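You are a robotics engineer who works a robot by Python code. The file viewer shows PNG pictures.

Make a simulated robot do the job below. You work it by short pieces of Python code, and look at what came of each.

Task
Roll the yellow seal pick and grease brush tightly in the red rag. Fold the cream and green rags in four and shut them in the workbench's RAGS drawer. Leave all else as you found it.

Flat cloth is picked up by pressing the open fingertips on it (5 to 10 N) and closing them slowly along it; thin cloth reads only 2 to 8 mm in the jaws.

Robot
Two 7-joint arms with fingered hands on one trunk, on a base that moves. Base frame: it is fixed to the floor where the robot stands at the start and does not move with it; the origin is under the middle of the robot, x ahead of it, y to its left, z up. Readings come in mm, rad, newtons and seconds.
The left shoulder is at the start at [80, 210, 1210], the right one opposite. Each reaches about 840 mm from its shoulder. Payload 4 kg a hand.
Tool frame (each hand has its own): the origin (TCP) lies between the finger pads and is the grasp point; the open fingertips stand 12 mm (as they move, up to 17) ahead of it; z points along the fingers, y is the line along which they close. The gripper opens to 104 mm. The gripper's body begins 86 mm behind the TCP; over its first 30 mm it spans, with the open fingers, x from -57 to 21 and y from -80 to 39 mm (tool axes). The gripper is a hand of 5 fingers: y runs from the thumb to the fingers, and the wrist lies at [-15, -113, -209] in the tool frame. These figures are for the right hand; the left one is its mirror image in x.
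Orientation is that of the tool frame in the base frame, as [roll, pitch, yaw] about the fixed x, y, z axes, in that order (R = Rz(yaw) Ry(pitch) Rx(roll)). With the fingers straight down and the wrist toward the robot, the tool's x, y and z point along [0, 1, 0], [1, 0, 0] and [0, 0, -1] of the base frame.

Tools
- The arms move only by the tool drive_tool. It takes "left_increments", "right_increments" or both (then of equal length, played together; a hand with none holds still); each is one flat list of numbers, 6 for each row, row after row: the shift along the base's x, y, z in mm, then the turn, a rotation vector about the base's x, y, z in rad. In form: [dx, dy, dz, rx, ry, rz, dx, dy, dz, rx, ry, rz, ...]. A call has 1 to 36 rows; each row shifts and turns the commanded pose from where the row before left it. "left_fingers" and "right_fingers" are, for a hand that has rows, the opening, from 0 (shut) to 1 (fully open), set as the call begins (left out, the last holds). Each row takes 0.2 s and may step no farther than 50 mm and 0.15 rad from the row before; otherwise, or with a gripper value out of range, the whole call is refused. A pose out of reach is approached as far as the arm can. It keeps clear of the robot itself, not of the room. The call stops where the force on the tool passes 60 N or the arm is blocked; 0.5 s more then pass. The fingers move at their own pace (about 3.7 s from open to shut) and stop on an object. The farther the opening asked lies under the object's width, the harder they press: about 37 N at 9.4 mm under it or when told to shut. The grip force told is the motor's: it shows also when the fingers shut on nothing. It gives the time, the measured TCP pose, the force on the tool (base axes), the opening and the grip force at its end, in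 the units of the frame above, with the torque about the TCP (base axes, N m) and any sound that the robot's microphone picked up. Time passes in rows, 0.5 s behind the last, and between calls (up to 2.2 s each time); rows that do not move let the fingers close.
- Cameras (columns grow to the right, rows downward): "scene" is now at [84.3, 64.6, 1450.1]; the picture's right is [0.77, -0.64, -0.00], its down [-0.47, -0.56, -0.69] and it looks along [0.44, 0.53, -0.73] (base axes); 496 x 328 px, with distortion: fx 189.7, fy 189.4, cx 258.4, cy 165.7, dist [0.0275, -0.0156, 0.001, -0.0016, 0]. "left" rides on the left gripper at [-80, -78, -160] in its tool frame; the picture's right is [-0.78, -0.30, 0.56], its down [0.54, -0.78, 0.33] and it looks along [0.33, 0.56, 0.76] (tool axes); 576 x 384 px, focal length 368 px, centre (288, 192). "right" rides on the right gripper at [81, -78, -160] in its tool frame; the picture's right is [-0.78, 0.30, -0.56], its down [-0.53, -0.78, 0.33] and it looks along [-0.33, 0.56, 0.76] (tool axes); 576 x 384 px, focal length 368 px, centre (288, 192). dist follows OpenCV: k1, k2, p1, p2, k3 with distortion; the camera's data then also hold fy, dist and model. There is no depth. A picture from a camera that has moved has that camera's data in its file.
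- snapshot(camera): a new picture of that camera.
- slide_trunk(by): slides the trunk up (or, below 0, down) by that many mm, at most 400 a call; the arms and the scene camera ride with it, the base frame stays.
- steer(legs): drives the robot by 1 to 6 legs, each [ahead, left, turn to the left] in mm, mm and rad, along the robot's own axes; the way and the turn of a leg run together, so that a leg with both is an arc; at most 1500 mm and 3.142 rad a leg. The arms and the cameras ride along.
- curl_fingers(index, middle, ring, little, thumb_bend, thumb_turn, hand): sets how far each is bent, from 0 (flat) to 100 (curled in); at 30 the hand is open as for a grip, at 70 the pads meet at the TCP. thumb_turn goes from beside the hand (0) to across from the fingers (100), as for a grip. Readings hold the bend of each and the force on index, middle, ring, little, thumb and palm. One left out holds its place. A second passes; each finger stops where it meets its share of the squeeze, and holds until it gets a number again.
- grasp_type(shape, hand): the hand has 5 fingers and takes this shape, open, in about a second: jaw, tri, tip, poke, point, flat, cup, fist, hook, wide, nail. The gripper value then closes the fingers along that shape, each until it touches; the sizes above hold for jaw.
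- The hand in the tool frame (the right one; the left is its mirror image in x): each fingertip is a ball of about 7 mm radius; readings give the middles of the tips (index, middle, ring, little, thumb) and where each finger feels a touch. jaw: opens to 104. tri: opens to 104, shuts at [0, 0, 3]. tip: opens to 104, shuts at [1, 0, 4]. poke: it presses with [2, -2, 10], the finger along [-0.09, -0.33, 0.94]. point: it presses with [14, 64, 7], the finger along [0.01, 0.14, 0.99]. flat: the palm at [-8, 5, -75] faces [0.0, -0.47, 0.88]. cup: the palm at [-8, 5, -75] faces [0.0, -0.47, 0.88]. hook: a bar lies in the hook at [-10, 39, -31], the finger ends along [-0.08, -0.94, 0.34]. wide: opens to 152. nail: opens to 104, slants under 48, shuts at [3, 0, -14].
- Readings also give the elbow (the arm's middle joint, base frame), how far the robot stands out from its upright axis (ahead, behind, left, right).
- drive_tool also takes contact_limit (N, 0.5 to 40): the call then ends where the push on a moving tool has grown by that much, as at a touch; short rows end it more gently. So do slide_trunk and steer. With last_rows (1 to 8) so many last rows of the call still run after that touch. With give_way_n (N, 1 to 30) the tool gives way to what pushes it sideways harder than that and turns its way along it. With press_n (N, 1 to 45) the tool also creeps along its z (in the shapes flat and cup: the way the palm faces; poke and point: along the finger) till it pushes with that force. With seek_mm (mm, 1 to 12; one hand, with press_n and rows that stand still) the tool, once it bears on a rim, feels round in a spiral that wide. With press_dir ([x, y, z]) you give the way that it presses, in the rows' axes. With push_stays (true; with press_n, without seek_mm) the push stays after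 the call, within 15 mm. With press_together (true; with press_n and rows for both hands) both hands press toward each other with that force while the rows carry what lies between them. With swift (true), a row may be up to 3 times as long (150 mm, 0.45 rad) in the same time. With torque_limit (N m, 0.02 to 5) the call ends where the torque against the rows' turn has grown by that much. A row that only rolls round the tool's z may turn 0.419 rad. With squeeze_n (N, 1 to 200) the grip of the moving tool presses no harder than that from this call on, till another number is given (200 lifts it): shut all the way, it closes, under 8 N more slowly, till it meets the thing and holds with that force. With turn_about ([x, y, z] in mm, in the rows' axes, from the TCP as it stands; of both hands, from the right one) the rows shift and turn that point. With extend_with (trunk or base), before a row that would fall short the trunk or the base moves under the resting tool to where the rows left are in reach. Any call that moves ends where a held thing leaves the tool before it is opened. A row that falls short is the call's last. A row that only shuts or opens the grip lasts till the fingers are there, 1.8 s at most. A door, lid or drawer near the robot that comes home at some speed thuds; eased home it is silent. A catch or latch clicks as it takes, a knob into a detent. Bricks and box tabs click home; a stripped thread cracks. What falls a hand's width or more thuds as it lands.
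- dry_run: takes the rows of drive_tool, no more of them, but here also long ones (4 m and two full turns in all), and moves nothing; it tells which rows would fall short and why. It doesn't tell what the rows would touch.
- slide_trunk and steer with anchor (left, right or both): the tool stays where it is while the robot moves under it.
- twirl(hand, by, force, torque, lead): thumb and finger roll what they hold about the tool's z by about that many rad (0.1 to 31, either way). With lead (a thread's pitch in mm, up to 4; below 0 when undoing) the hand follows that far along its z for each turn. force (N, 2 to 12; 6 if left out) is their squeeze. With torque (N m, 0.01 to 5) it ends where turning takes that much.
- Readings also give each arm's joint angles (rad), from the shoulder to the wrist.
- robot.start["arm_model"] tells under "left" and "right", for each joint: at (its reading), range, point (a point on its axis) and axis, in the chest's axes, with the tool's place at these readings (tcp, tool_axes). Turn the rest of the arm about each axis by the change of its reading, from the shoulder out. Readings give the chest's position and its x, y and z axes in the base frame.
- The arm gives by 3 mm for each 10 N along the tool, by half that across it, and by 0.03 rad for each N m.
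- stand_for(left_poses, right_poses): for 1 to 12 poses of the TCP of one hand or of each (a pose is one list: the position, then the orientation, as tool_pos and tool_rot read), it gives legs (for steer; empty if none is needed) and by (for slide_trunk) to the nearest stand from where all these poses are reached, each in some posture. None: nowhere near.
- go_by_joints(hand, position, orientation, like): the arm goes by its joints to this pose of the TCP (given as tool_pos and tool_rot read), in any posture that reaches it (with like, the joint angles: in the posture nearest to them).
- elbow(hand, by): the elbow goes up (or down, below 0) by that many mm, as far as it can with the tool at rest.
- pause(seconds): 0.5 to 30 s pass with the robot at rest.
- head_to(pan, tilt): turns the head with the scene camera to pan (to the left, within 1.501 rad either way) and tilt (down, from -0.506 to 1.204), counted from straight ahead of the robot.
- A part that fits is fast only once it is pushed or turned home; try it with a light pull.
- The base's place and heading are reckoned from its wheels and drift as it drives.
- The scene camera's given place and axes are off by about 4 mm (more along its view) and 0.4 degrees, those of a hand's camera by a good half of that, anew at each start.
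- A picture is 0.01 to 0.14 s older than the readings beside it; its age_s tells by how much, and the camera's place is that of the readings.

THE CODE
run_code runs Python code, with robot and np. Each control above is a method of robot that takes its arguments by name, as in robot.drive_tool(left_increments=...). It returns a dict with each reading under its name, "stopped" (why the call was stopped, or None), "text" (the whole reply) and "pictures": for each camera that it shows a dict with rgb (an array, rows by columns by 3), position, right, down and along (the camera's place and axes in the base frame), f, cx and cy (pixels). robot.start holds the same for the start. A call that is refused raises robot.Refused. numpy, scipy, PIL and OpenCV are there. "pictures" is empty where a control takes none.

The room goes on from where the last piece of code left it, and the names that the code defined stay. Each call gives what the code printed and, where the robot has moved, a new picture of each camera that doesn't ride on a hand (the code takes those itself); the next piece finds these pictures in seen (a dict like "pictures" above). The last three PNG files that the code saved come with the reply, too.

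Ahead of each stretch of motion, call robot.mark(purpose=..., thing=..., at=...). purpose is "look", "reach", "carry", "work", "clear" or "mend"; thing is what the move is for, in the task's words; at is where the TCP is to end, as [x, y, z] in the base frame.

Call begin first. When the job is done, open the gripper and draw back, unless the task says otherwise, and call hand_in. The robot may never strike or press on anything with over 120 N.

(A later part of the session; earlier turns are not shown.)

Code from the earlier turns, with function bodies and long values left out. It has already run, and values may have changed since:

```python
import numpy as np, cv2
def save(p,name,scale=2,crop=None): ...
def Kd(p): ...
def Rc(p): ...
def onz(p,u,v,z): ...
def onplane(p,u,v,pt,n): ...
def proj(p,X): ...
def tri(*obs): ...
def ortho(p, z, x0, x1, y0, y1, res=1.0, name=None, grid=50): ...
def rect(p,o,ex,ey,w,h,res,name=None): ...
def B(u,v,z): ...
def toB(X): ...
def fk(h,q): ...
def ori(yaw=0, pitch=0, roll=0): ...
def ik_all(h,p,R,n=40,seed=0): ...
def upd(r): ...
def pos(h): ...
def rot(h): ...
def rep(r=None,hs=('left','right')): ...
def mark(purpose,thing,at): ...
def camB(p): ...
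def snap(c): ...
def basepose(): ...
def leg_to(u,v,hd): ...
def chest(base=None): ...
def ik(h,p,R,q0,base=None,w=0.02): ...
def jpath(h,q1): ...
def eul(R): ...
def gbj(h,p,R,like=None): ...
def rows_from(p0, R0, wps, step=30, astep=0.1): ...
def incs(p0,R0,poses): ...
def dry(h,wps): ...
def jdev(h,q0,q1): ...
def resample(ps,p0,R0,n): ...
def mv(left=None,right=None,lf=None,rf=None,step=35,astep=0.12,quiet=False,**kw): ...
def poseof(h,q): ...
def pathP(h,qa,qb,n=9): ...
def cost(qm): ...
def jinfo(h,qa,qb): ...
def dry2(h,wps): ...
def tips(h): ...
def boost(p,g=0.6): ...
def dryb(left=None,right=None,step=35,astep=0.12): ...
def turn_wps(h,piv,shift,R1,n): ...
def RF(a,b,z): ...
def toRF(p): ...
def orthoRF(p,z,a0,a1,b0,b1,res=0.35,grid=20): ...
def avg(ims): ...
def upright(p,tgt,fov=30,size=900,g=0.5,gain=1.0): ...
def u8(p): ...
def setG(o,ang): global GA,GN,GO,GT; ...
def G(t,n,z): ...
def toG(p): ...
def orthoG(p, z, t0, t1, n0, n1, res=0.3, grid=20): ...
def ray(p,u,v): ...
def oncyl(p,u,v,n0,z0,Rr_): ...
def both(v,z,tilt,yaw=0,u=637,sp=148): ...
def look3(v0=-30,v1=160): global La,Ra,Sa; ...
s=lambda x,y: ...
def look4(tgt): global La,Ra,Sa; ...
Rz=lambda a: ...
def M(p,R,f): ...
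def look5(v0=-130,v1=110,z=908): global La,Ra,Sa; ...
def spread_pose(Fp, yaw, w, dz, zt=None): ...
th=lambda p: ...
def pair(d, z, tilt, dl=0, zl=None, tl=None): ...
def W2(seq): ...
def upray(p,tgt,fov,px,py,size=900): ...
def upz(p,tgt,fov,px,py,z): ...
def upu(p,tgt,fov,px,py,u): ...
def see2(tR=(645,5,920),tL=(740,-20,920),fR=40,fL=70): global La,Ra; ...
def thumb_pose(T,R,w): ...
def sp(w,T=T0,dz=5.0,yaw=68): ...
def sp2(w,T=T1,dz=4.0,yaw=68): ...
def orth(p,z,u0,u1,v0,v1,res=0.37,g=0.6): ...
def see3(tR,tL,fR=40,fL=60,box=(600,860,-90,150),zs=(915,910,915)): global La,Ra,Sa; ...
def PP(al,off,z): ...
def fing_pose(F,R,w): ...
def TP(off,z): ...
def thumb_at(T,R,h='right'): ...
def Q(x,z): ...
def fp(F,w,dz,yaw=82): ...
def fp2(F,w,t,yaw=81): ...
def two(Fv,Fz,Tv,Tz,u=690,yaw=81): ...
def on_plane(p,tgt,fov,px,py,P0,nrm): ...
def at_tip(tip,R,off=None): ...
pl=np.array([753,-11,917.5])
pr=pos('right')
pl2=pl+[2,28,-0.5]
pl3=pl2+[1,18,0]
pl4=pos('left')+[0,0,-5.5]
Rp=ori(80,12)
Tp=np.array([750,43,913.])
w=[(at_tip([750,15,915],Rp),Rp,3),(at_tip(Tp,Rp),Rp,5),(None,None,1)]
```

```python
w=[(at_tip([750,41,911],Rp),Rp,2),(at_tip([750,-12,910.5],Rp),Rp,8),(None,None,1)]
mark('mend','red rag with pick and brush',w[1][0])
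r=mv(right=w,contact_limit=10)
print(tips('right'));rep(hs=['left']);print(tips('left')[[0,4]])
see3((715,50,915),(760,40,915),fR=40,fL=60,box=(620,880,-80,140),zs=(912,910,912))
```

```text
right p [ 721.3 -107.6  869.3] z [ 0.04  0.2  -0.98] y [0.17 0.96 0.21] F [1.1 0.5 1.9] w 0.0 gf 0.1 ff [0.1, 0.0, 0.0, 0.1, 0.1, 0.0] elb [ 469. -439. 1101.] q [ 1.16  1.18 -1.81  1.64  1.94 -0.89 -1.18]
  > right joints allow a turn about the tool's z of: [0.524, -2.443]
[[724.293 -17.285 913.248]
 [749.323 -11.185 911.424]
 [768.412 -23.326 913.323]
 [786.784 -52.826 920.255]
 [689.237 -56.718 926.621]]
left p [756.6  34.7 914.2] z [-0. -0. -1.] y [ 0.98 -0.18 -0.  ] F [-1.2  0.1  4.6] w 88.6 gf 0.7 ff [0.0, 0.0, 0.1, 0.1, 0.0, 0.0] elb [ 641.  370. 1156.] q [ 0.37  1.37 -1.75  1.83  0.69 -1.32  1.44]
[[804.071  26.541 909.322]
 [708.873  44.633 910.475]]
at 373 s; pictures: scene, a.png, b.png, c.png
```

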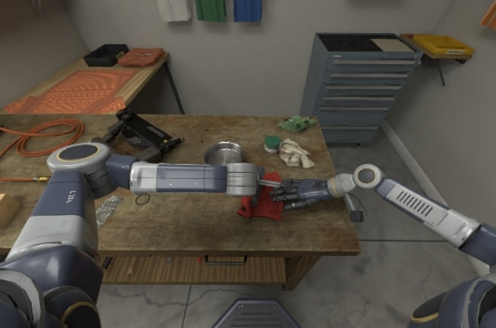

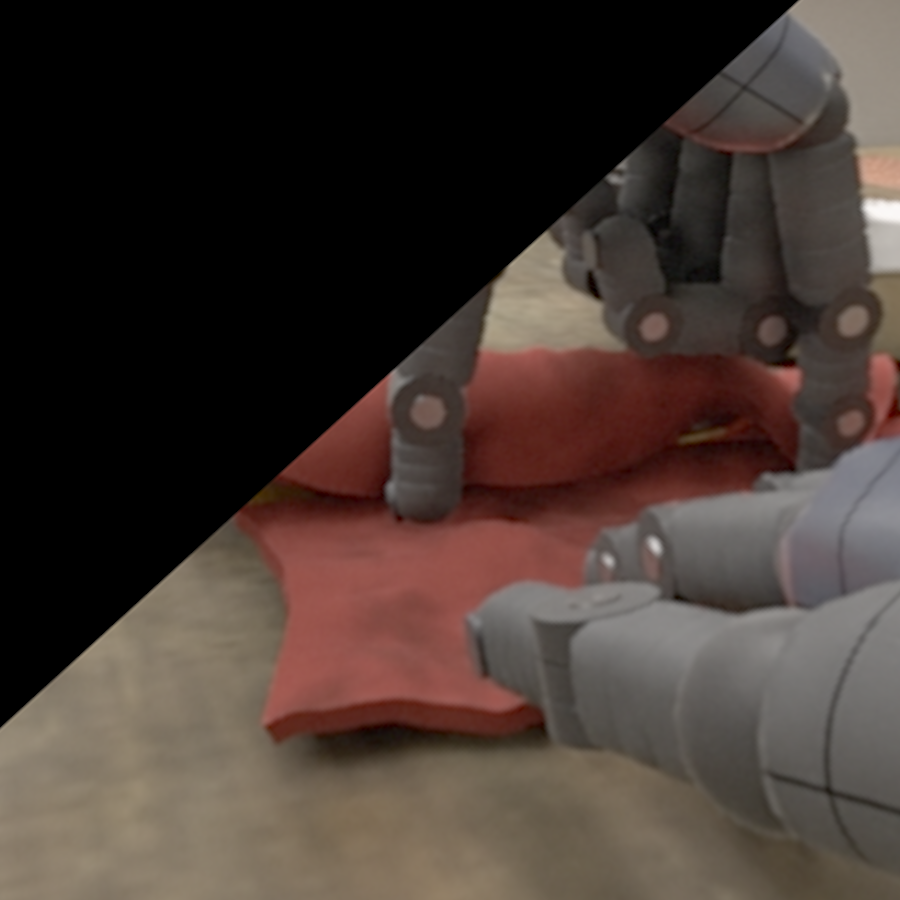

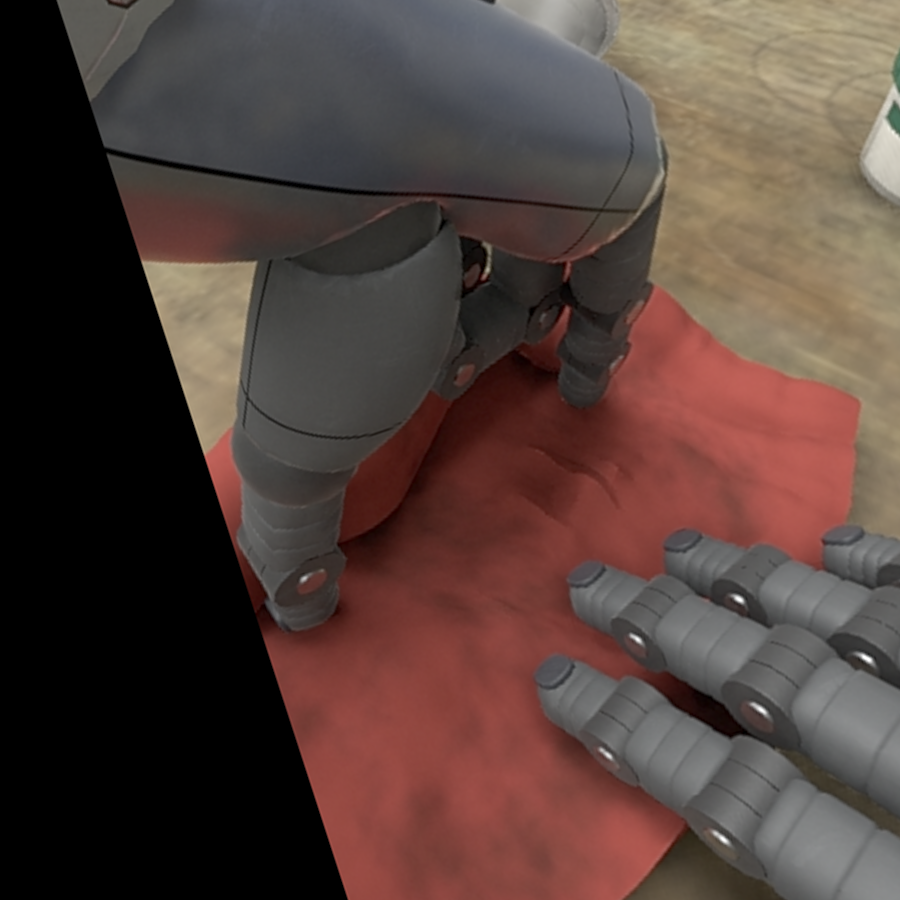

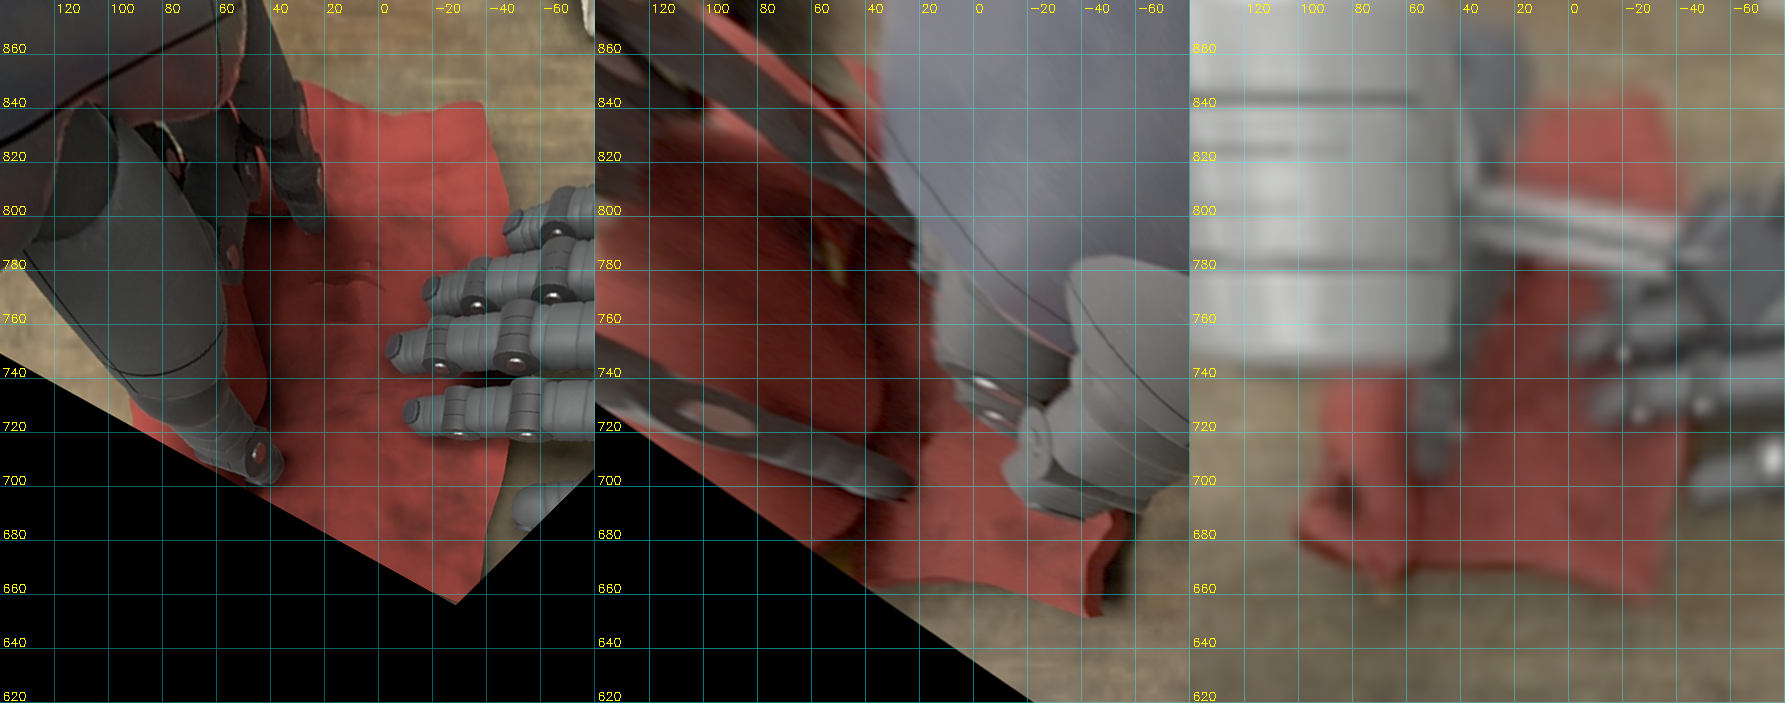

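```python
w=[(at_tip([750,-10,924],Rp),Rp,2),(at_tip([750,28,924],Rp),Rp,3),(at_tip([750,41,919],Rp),Rp,3),(at_tip([750,42,909],Rp),Rp,4),(None,None,1)]
mark('mend','red rag with pick and brush',w[3][0])
r=mv(right=w)
print(tips('right'));rep(hs=['left']);print(tips('left')[[0,4]])
see3((715,50,915),(760,40,915),fR=40,fL=60,box=(620,880,-80,140),zs=(912,910,912))
```

```text
right p [721.1 -53.8 868.5] z [ 0.03  0.21 -0.98] y [0.17 0.96 0.21] F [ 0.2 -0.7  2.1] w 0.0 gf 0.0 ff [0.1, 0.0, 0.0, 0.1, 0.0, 0.0] elb [ 504. -423. 1102.] q [ 1.02  1.18 -1.83  1.67  1.86 -0.77 -1.02]
  > right joints allow a turn about the tool's z of: [0.349, -2.618]
[[724.404  36.439 912.548]
 [749.176  42.909 909.992]
 [768.522  30.398 912.267]
 [786.949   0.889 919.013]
 [689.454  -3.013 926.142]]
left p [756.6  34.8 914.2] z [-0. -0. -1.] y [ 0.98 -0.18 -0.  ] F [-0.6  0.1  4.3] w 88.6 gf 0.3 ff [0.0, 0.0, 0.0, 0.0, 0.1, 0.1] elb [ 641.  370. 1156.] q [ 0.37  1.37 -1.75  1.83  0.69 -1.32  1.44]
[[804.109  26.634 909.322]
 [708.911  44.726 910.475]]
at 376 s; pictures: scene, a.png, b.png, c.png
```

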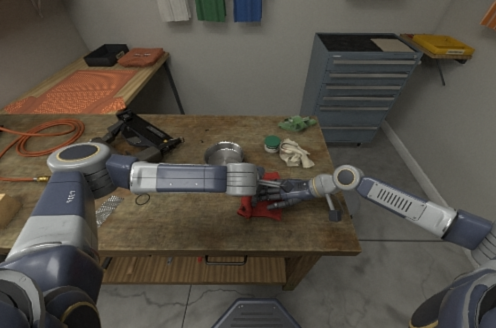

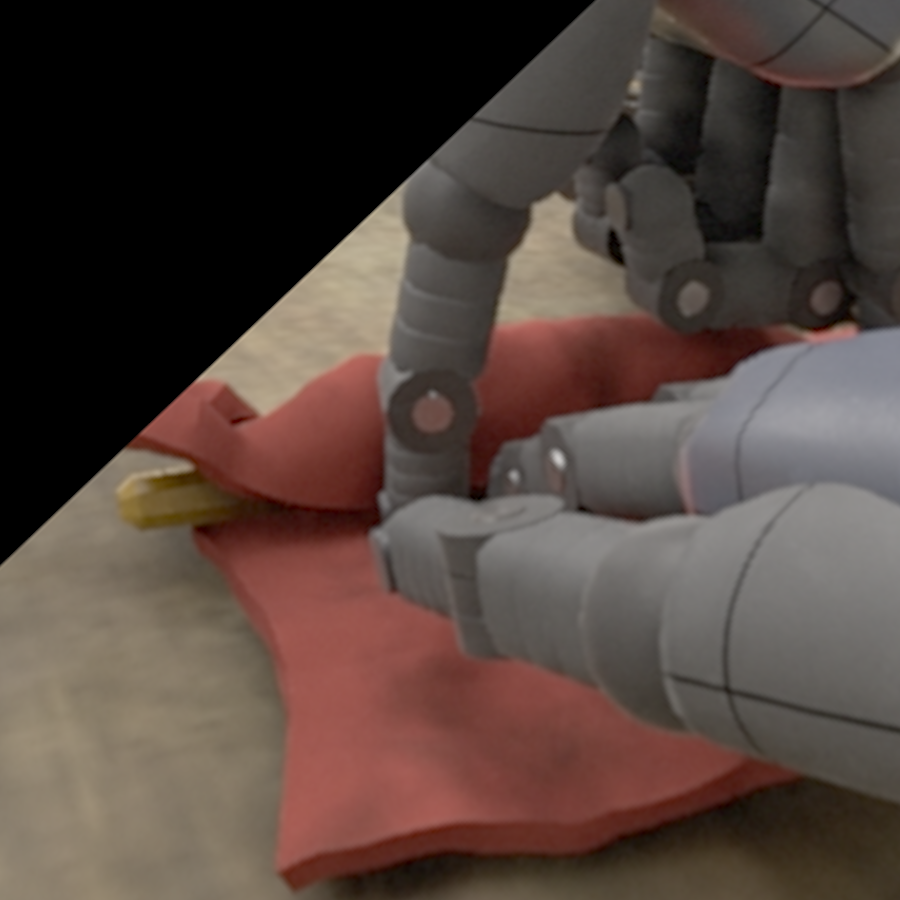

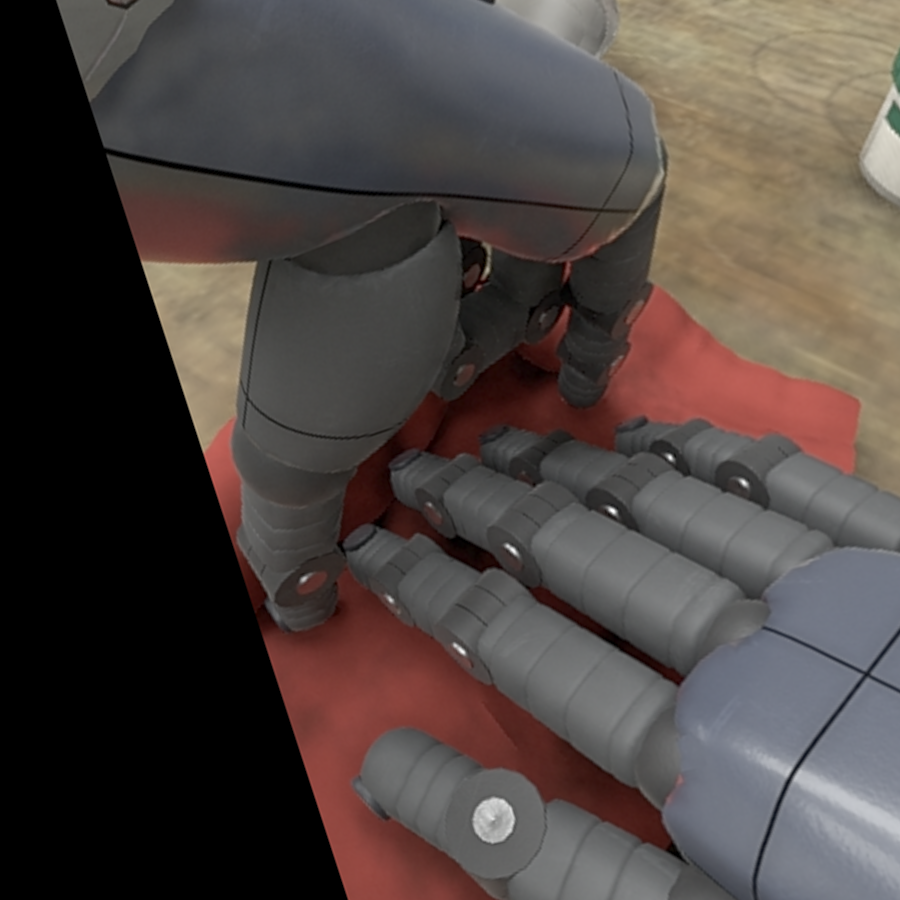

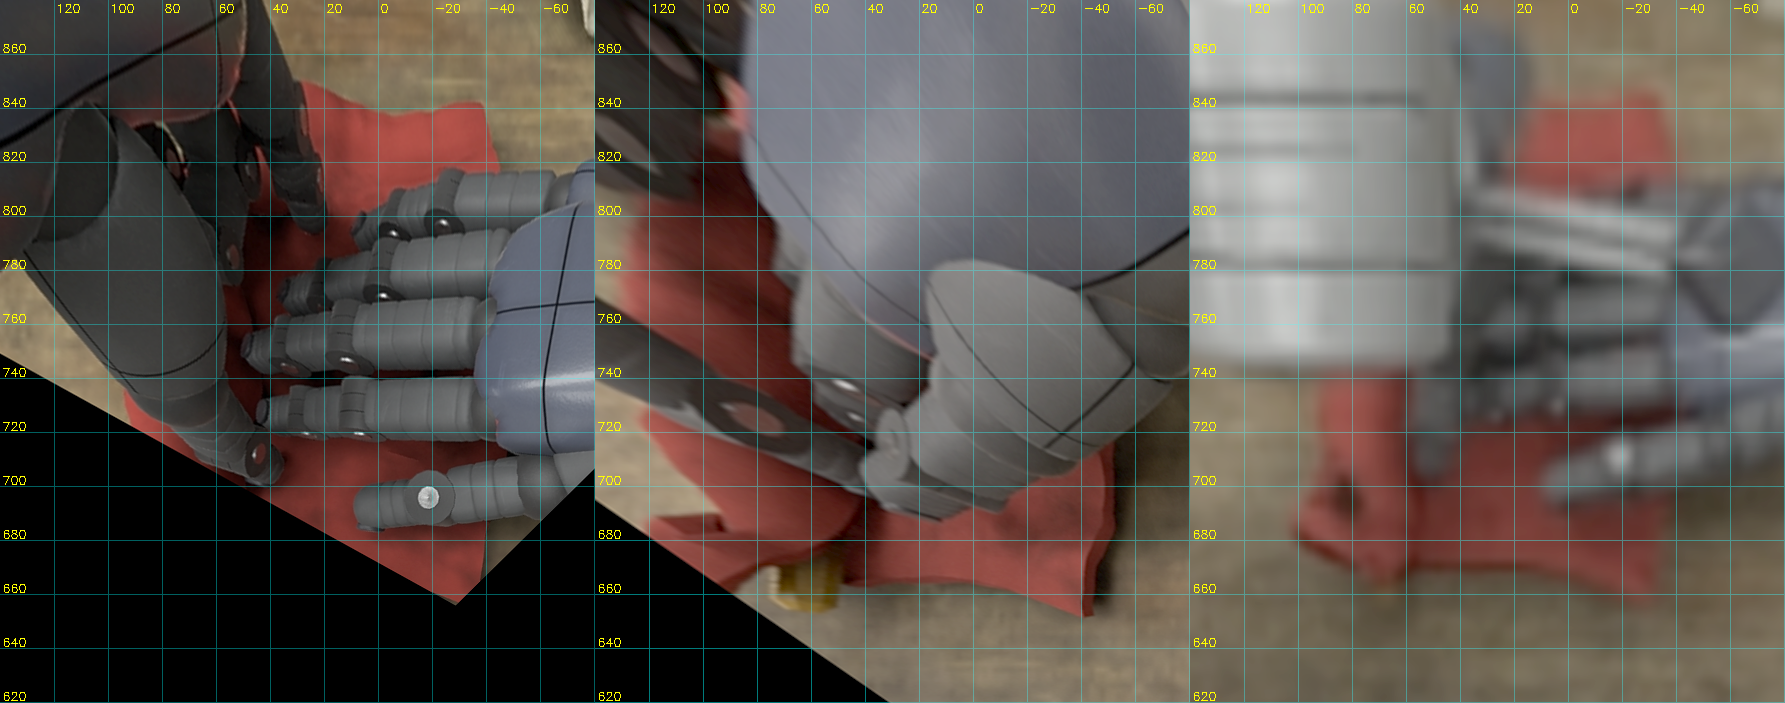

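```python
pL=pos('left');RLk=ori(-10,0)
w=[(pL+[0,-1,7],RLk,2),(pL+[0,-5,16],RLk,2),(pL+[0,-3,48],RLk,2),(pL+[2,58,52],RLk,3)]
mark('mend','red rag with pick and brush',w[-1][0])
r=mv(left=w)
print(tips('left')[[0,4]])
see3((715,60,915),(760,60,915),fR=45,fL=60,box=(620,880,-80,140),zs=(912,910,912))
```

```text
STOPPED stopped in row 5 (left hand): the held thing left the tool; the commanded pose is now the measured one
left p [756.3  30.2 937. ] z [-0. -0. -1.] y [ 0.99 -0.17 -0.  ] F [-0.2  0.7 -1.3] w 91.8 gf 0.1 ff [0.1, 0.0, 0.0, 0.0, 0.0, 0.0] elb [ 646.  365. 1169.] q [ 0.35  1.42 -1.7   1.84  0.75 -1.36  1.44]
  > left joints allow a turn about the tool's z of: [3.665, -1.92]
  > stopped in row 5 (left hand): the held thing left the tool; the commanded pose is now the measured one
[[809.421  21.578 933.013]
 [704.041  40.122 934.283]]
at 377 s; pictures: scene, a.png, b.png, c.png
```

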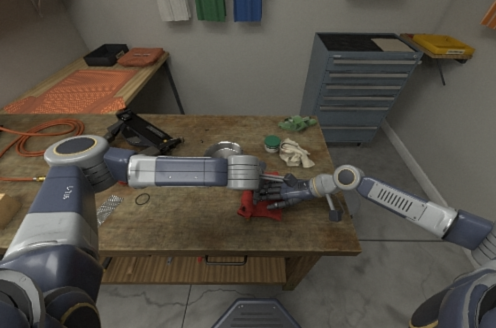

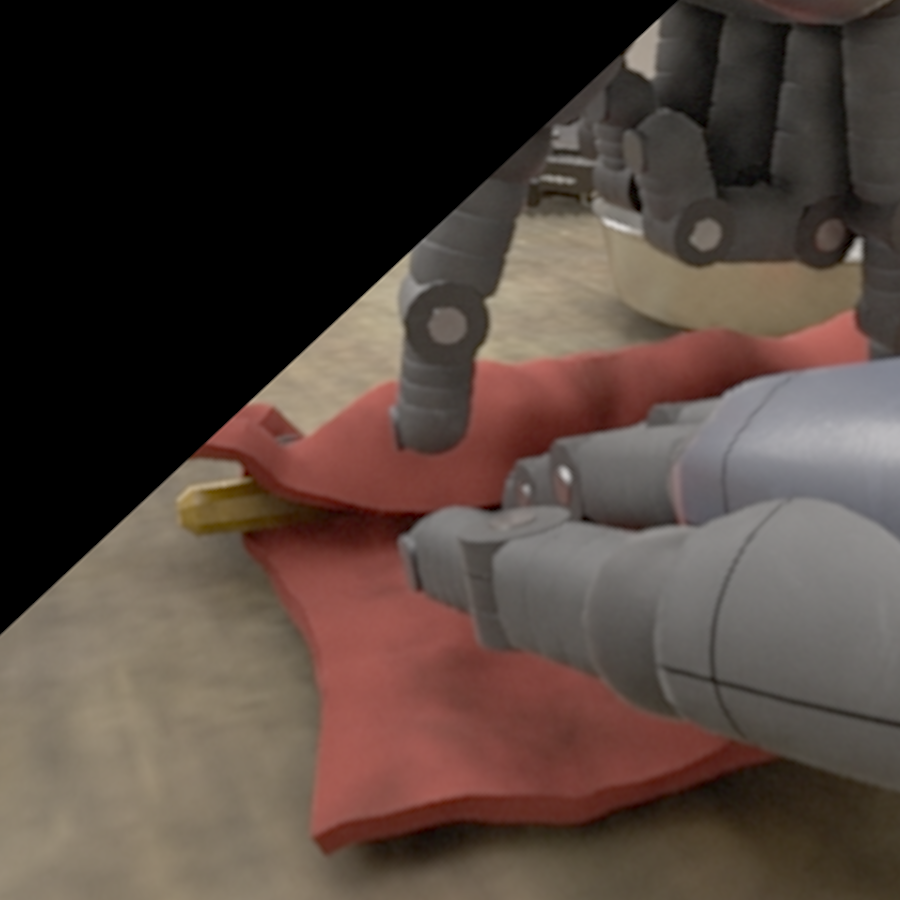

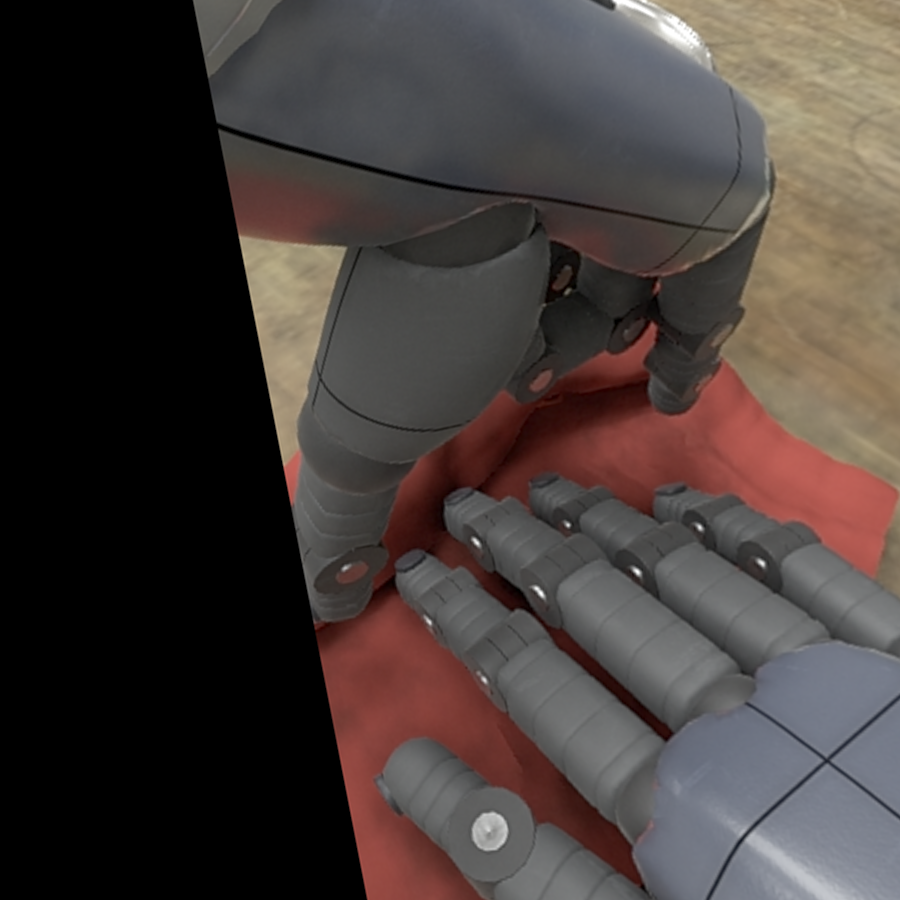

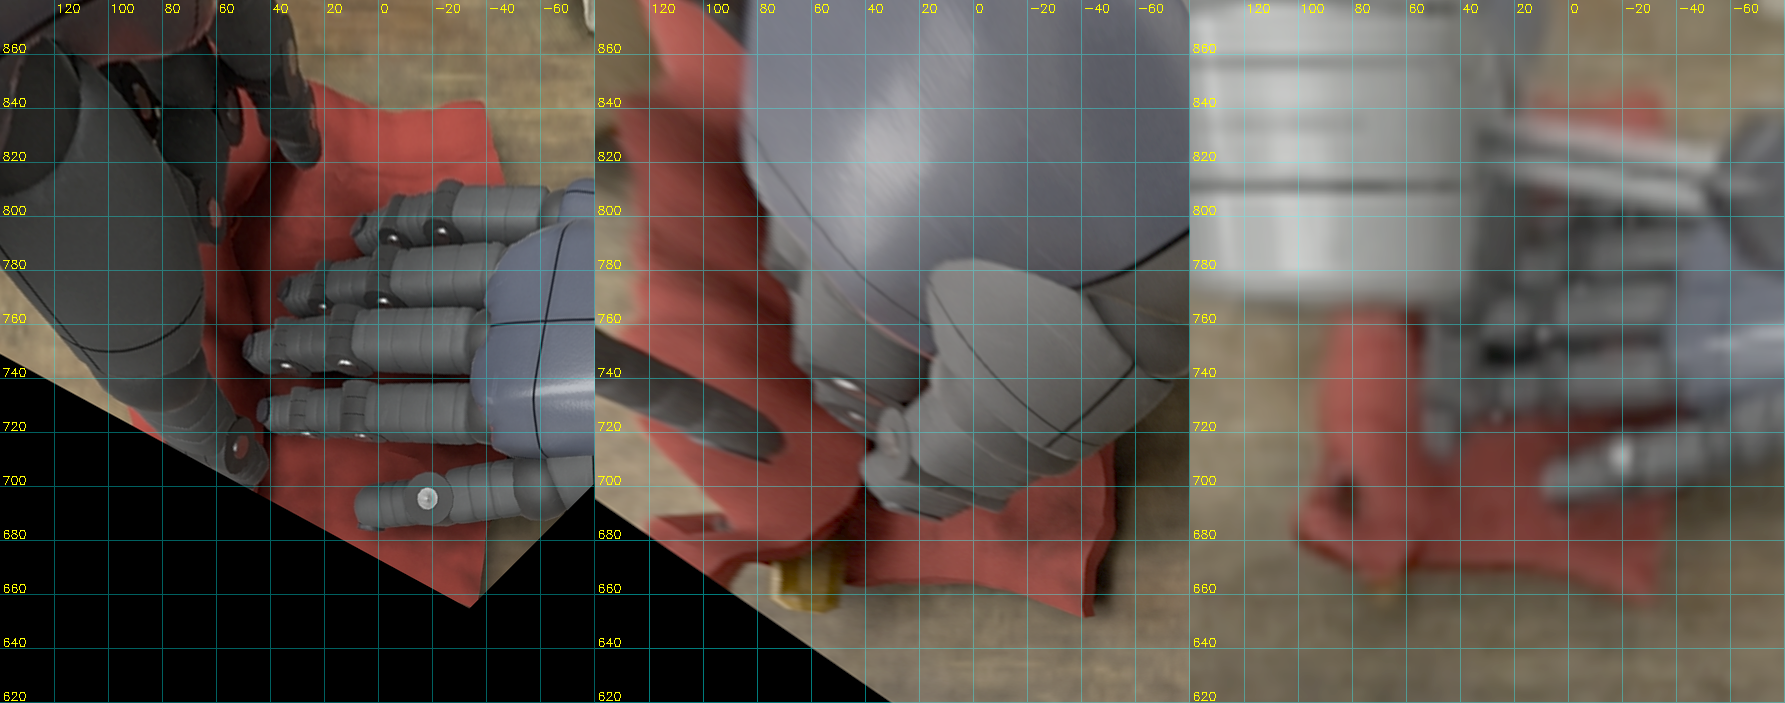

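```python
Rk=ori(-8,20)
def th(T,R): return np.array(T,float)-R@np.array([0,-55.3,3.3])
w=[(th([700,42,950],ori(-9,6)),ori(-9,6),2),(th([640,62,945],Rk),Rk,4),(th([638,63,913.5],Rk),Rk,3),(None,None,1)]
dry('left',w)
mark('mend','yellow seal pick',w[2][0])
r=mv(left=w)
print(tips('left')[[0,4]])
see3((680,60,915),(720,60,915),fR=35,fL=70,box=(620,880,-80,140),zs=(912,910,912))
```

```text
10 every row is in reach
left fingertips at the last pose, as now bent (base frame): [[665.0, 328.0, 950.0], [593.0, 319.0, 979.0], [584.0, 333.0, 985.0], [578.0, 344.0, 991.0], [566.0, 304.0, 914.0]]
left p [688.8  56.2 935.4] z [ 0.34 -0.05 -0.94] y [ 0.93 -0.13  0.34] F [0.6 2.5 1.4] w 91.8 gf 0.1 ff [0.0, 0.0, 0.1, 0.1, 0.0, 0.0] elb [ 643.  361. 1147.] q [ 0.35  1.33 -2.04  2.21  0.14 -1.67  1.89]
  > left joints allow a turn about the tool's z of: [1.047, -1.047]
[[740.292  49.451 950.111]
 [640.402  63.981 914.597]]
at 379 s; pictures: scene, a.png, b.png, c.png
```

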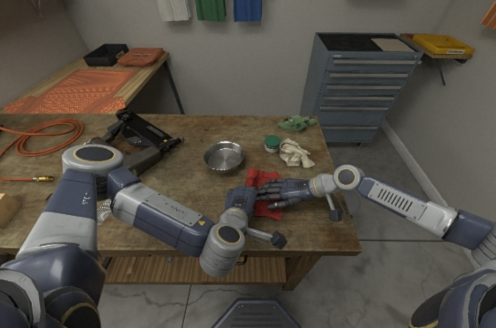

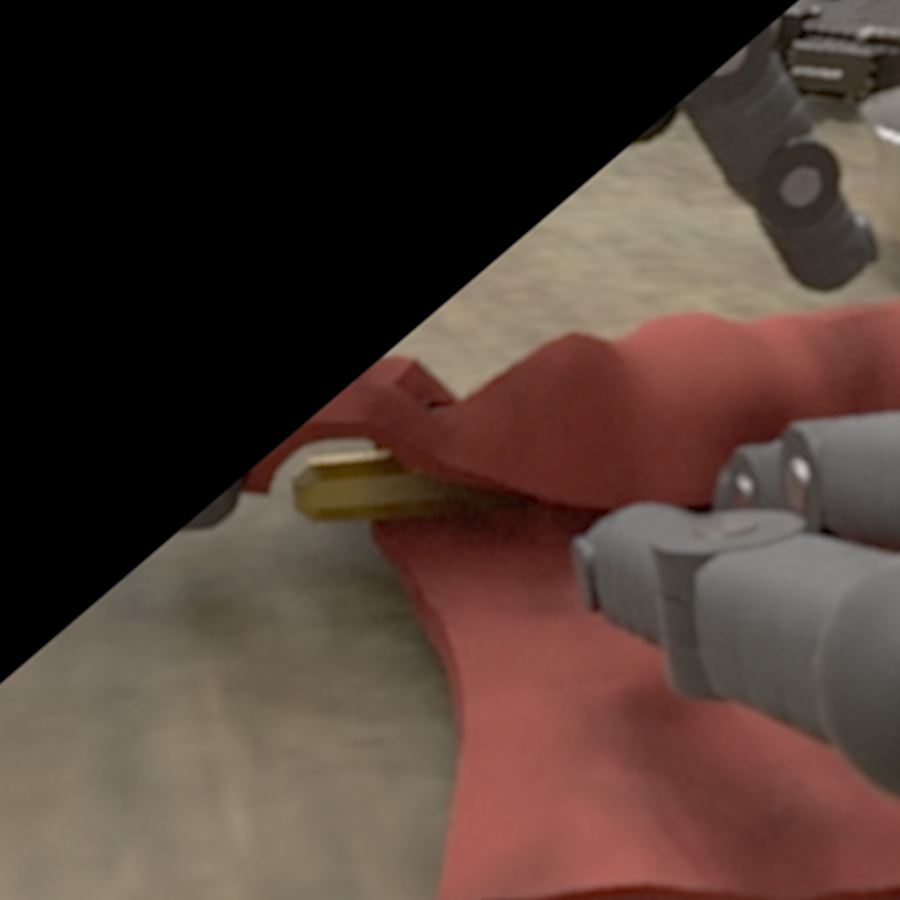

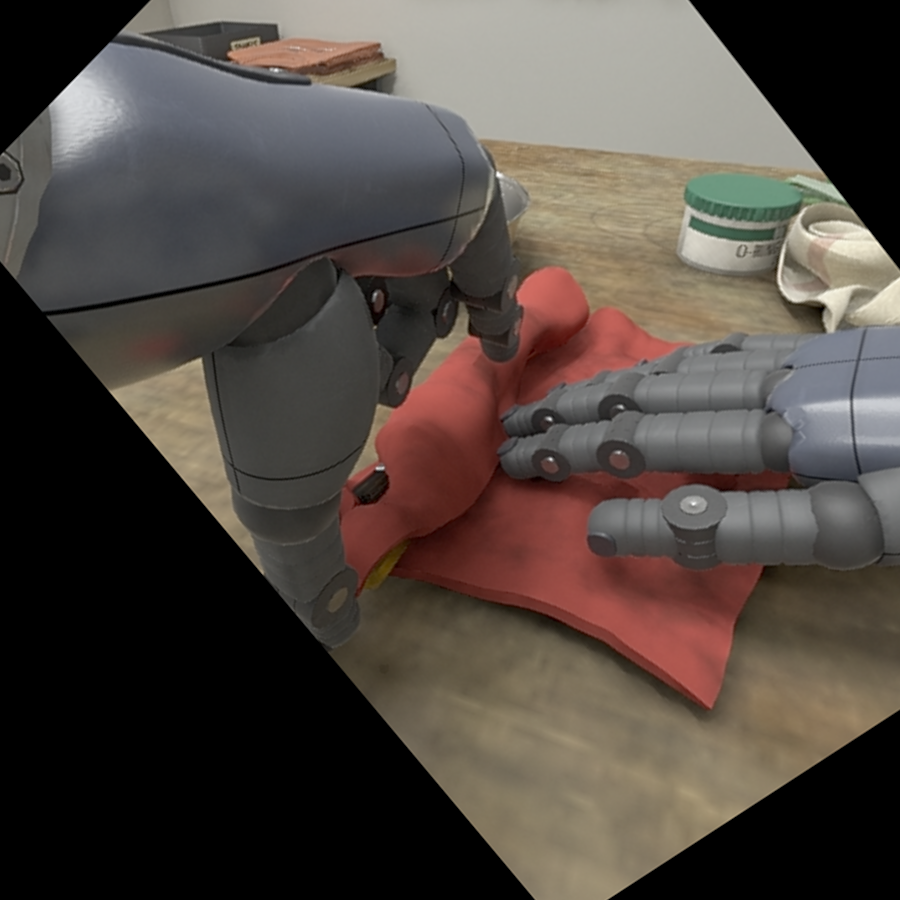

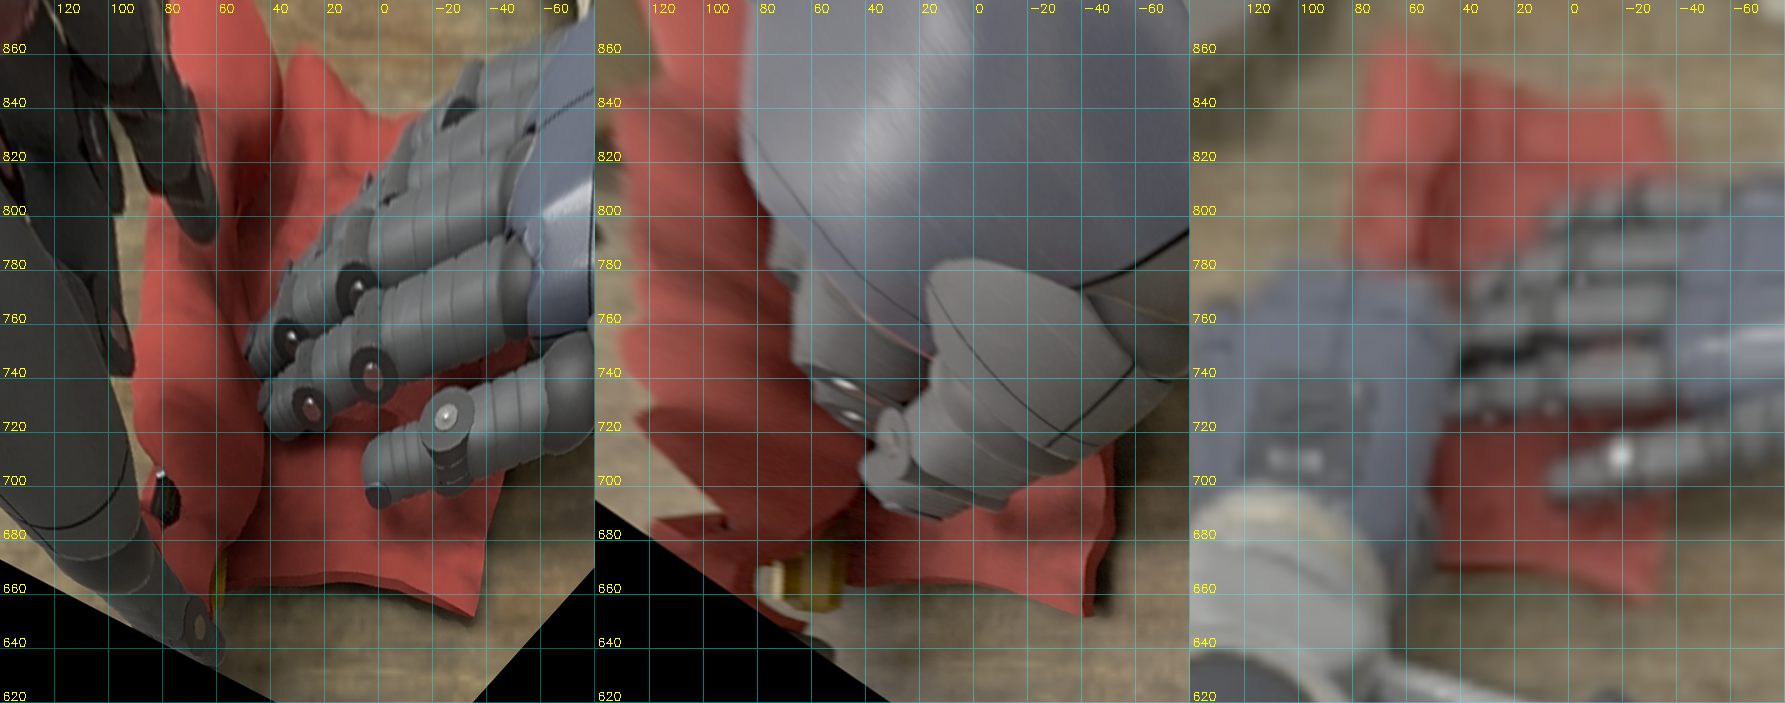

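```python
pL=pos('left')
w=[(pL+[6,-2,-1.5],Rk,2),(pL+[26,-4,-1.5],Rk,6),(None,None,1)]
mark('mend','yellow seal pick',w[1][0])
r=mv(left=w,contact_limit=7)
print(tips('left')[[0,4]])
see3((690,60,915),(740,60,915),fR=35,fL=60,box=(620,880,-80,140),zs=(912,910,912))
```

```text
left p [715.   52.4 934. ] z [ 0.34 -0.05 -0.94] y [ 0.93 -0.13  0.34] F [-0.8  0.2 -0.4] w 92.0 gf 0.0 ff [0.1, 0.1, 0.0, 0.0, 0.0, 0.0] elb [ 642.  367. 1155.] q [ 0.36  1.36 -2.01  2.14  0.17 -1.57  1.86]
  > left joints allow a turn about the tool's z of: [1.047, -0.524]
[[766.445  45.658 948.659]
 [666.52   60.193 913.246]]
at 382 s; pictures: scene, a.png, b.png, c.png
```

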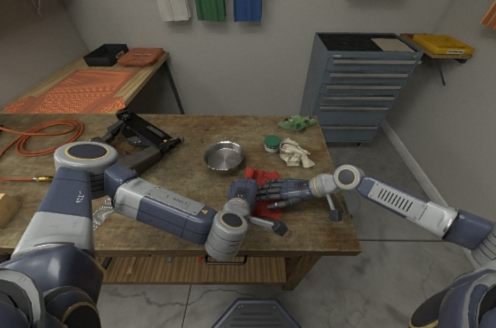

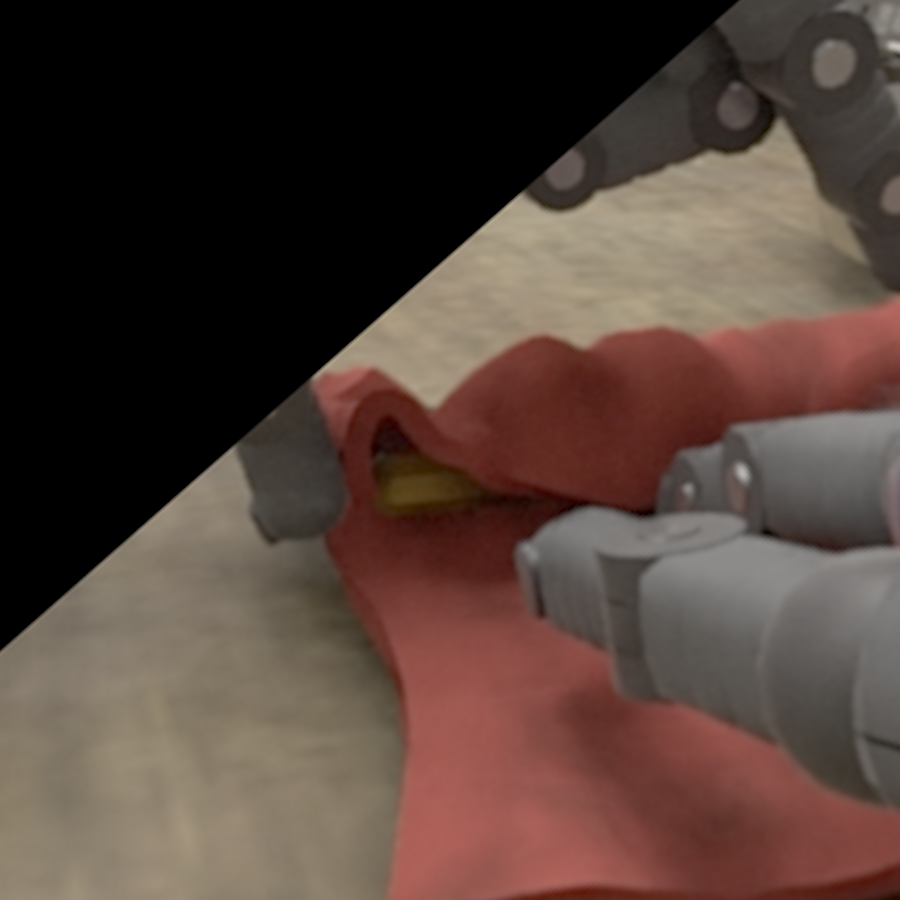

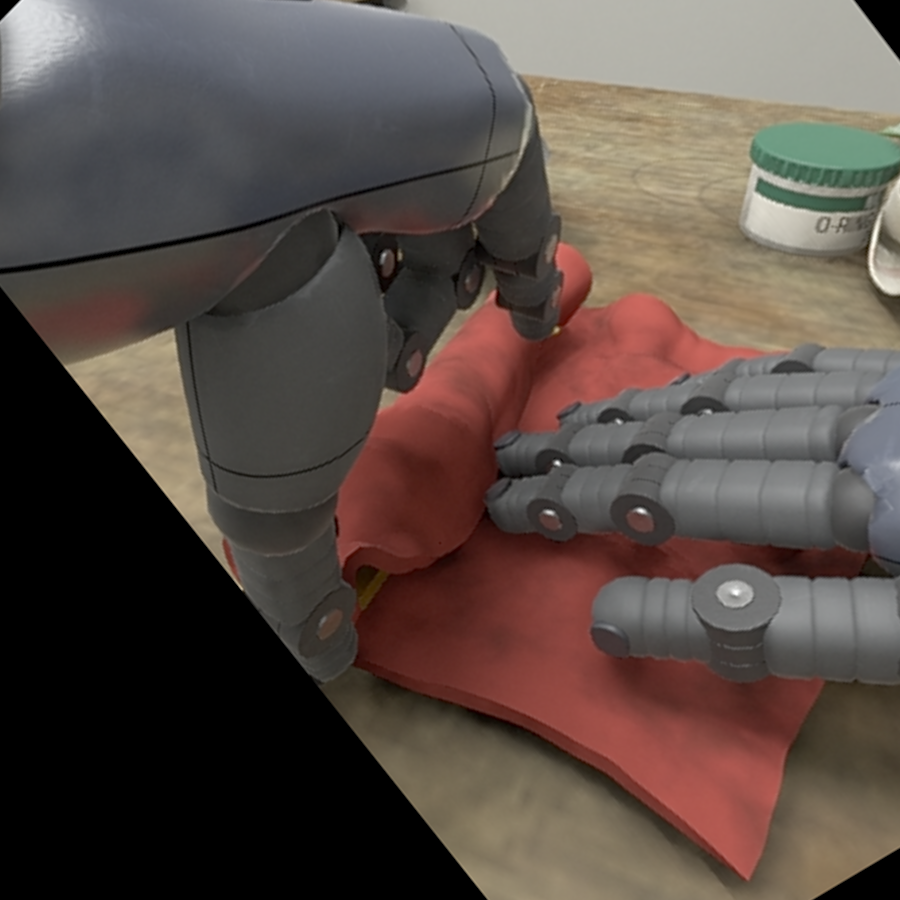

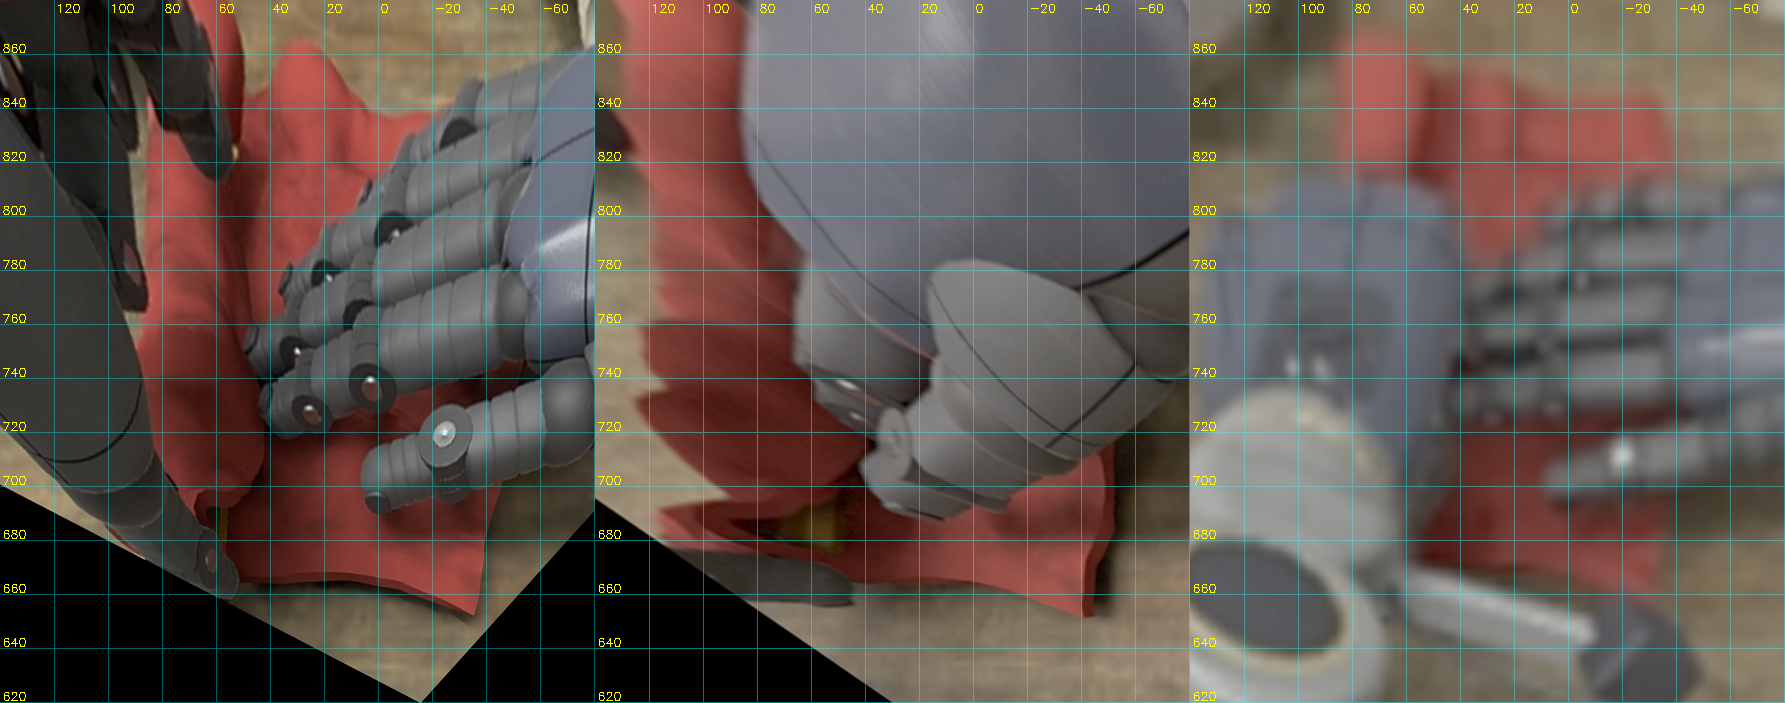

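```python
pL=pos('left');RLk=ori(-5,0)
w=[(pL+[-10,1,3],Rk,2),(pL+[-10,12,30],ori(-7,14),2),(np.array([755,108,975.]),RLk,5)]
dry('left',w)
mark('reach','red rag with pick and brush',w[-1][0])
r=mv(left=w)
print(tips('left')[[0,4]])
see3((700,60,915),(760,60,915),fR=45,fL=60,box=(620,880,-80,140),zs=(912,910,912))
```

```text
9 every row is in reach
left fingertips at the last pose, as now bent (base frame): [[707.0, 405.0, 971.0], [649.0, 396.0, 1022.0], [642.0, 410.0, 1030.0], [637.0, 421.0, 1037.0], [604.0, 373.0, 972.0]]
left p [754.6 108.  975.2] z [ 0. -0. -1.] y [ 1.   -0.09  0.  ] F [1.2 0.9 0.3] w 92.0 gf 0.1 ff [0.0, 0.1, 0.1, 0.0, 0.0, 0.0] elb [ 609.  432. 1201.] q [ 0.61  1.53 -1.65  2.    0.86 -1.37  1.4 ]
  > left joints allow a turn about the tool's z of: [3.84, -1.92]
[[808.204 103.859 971.385]
 [701.636 113.496 972.313]]
at 384 s; pictures: scene, a.png, b.png, c.png
```

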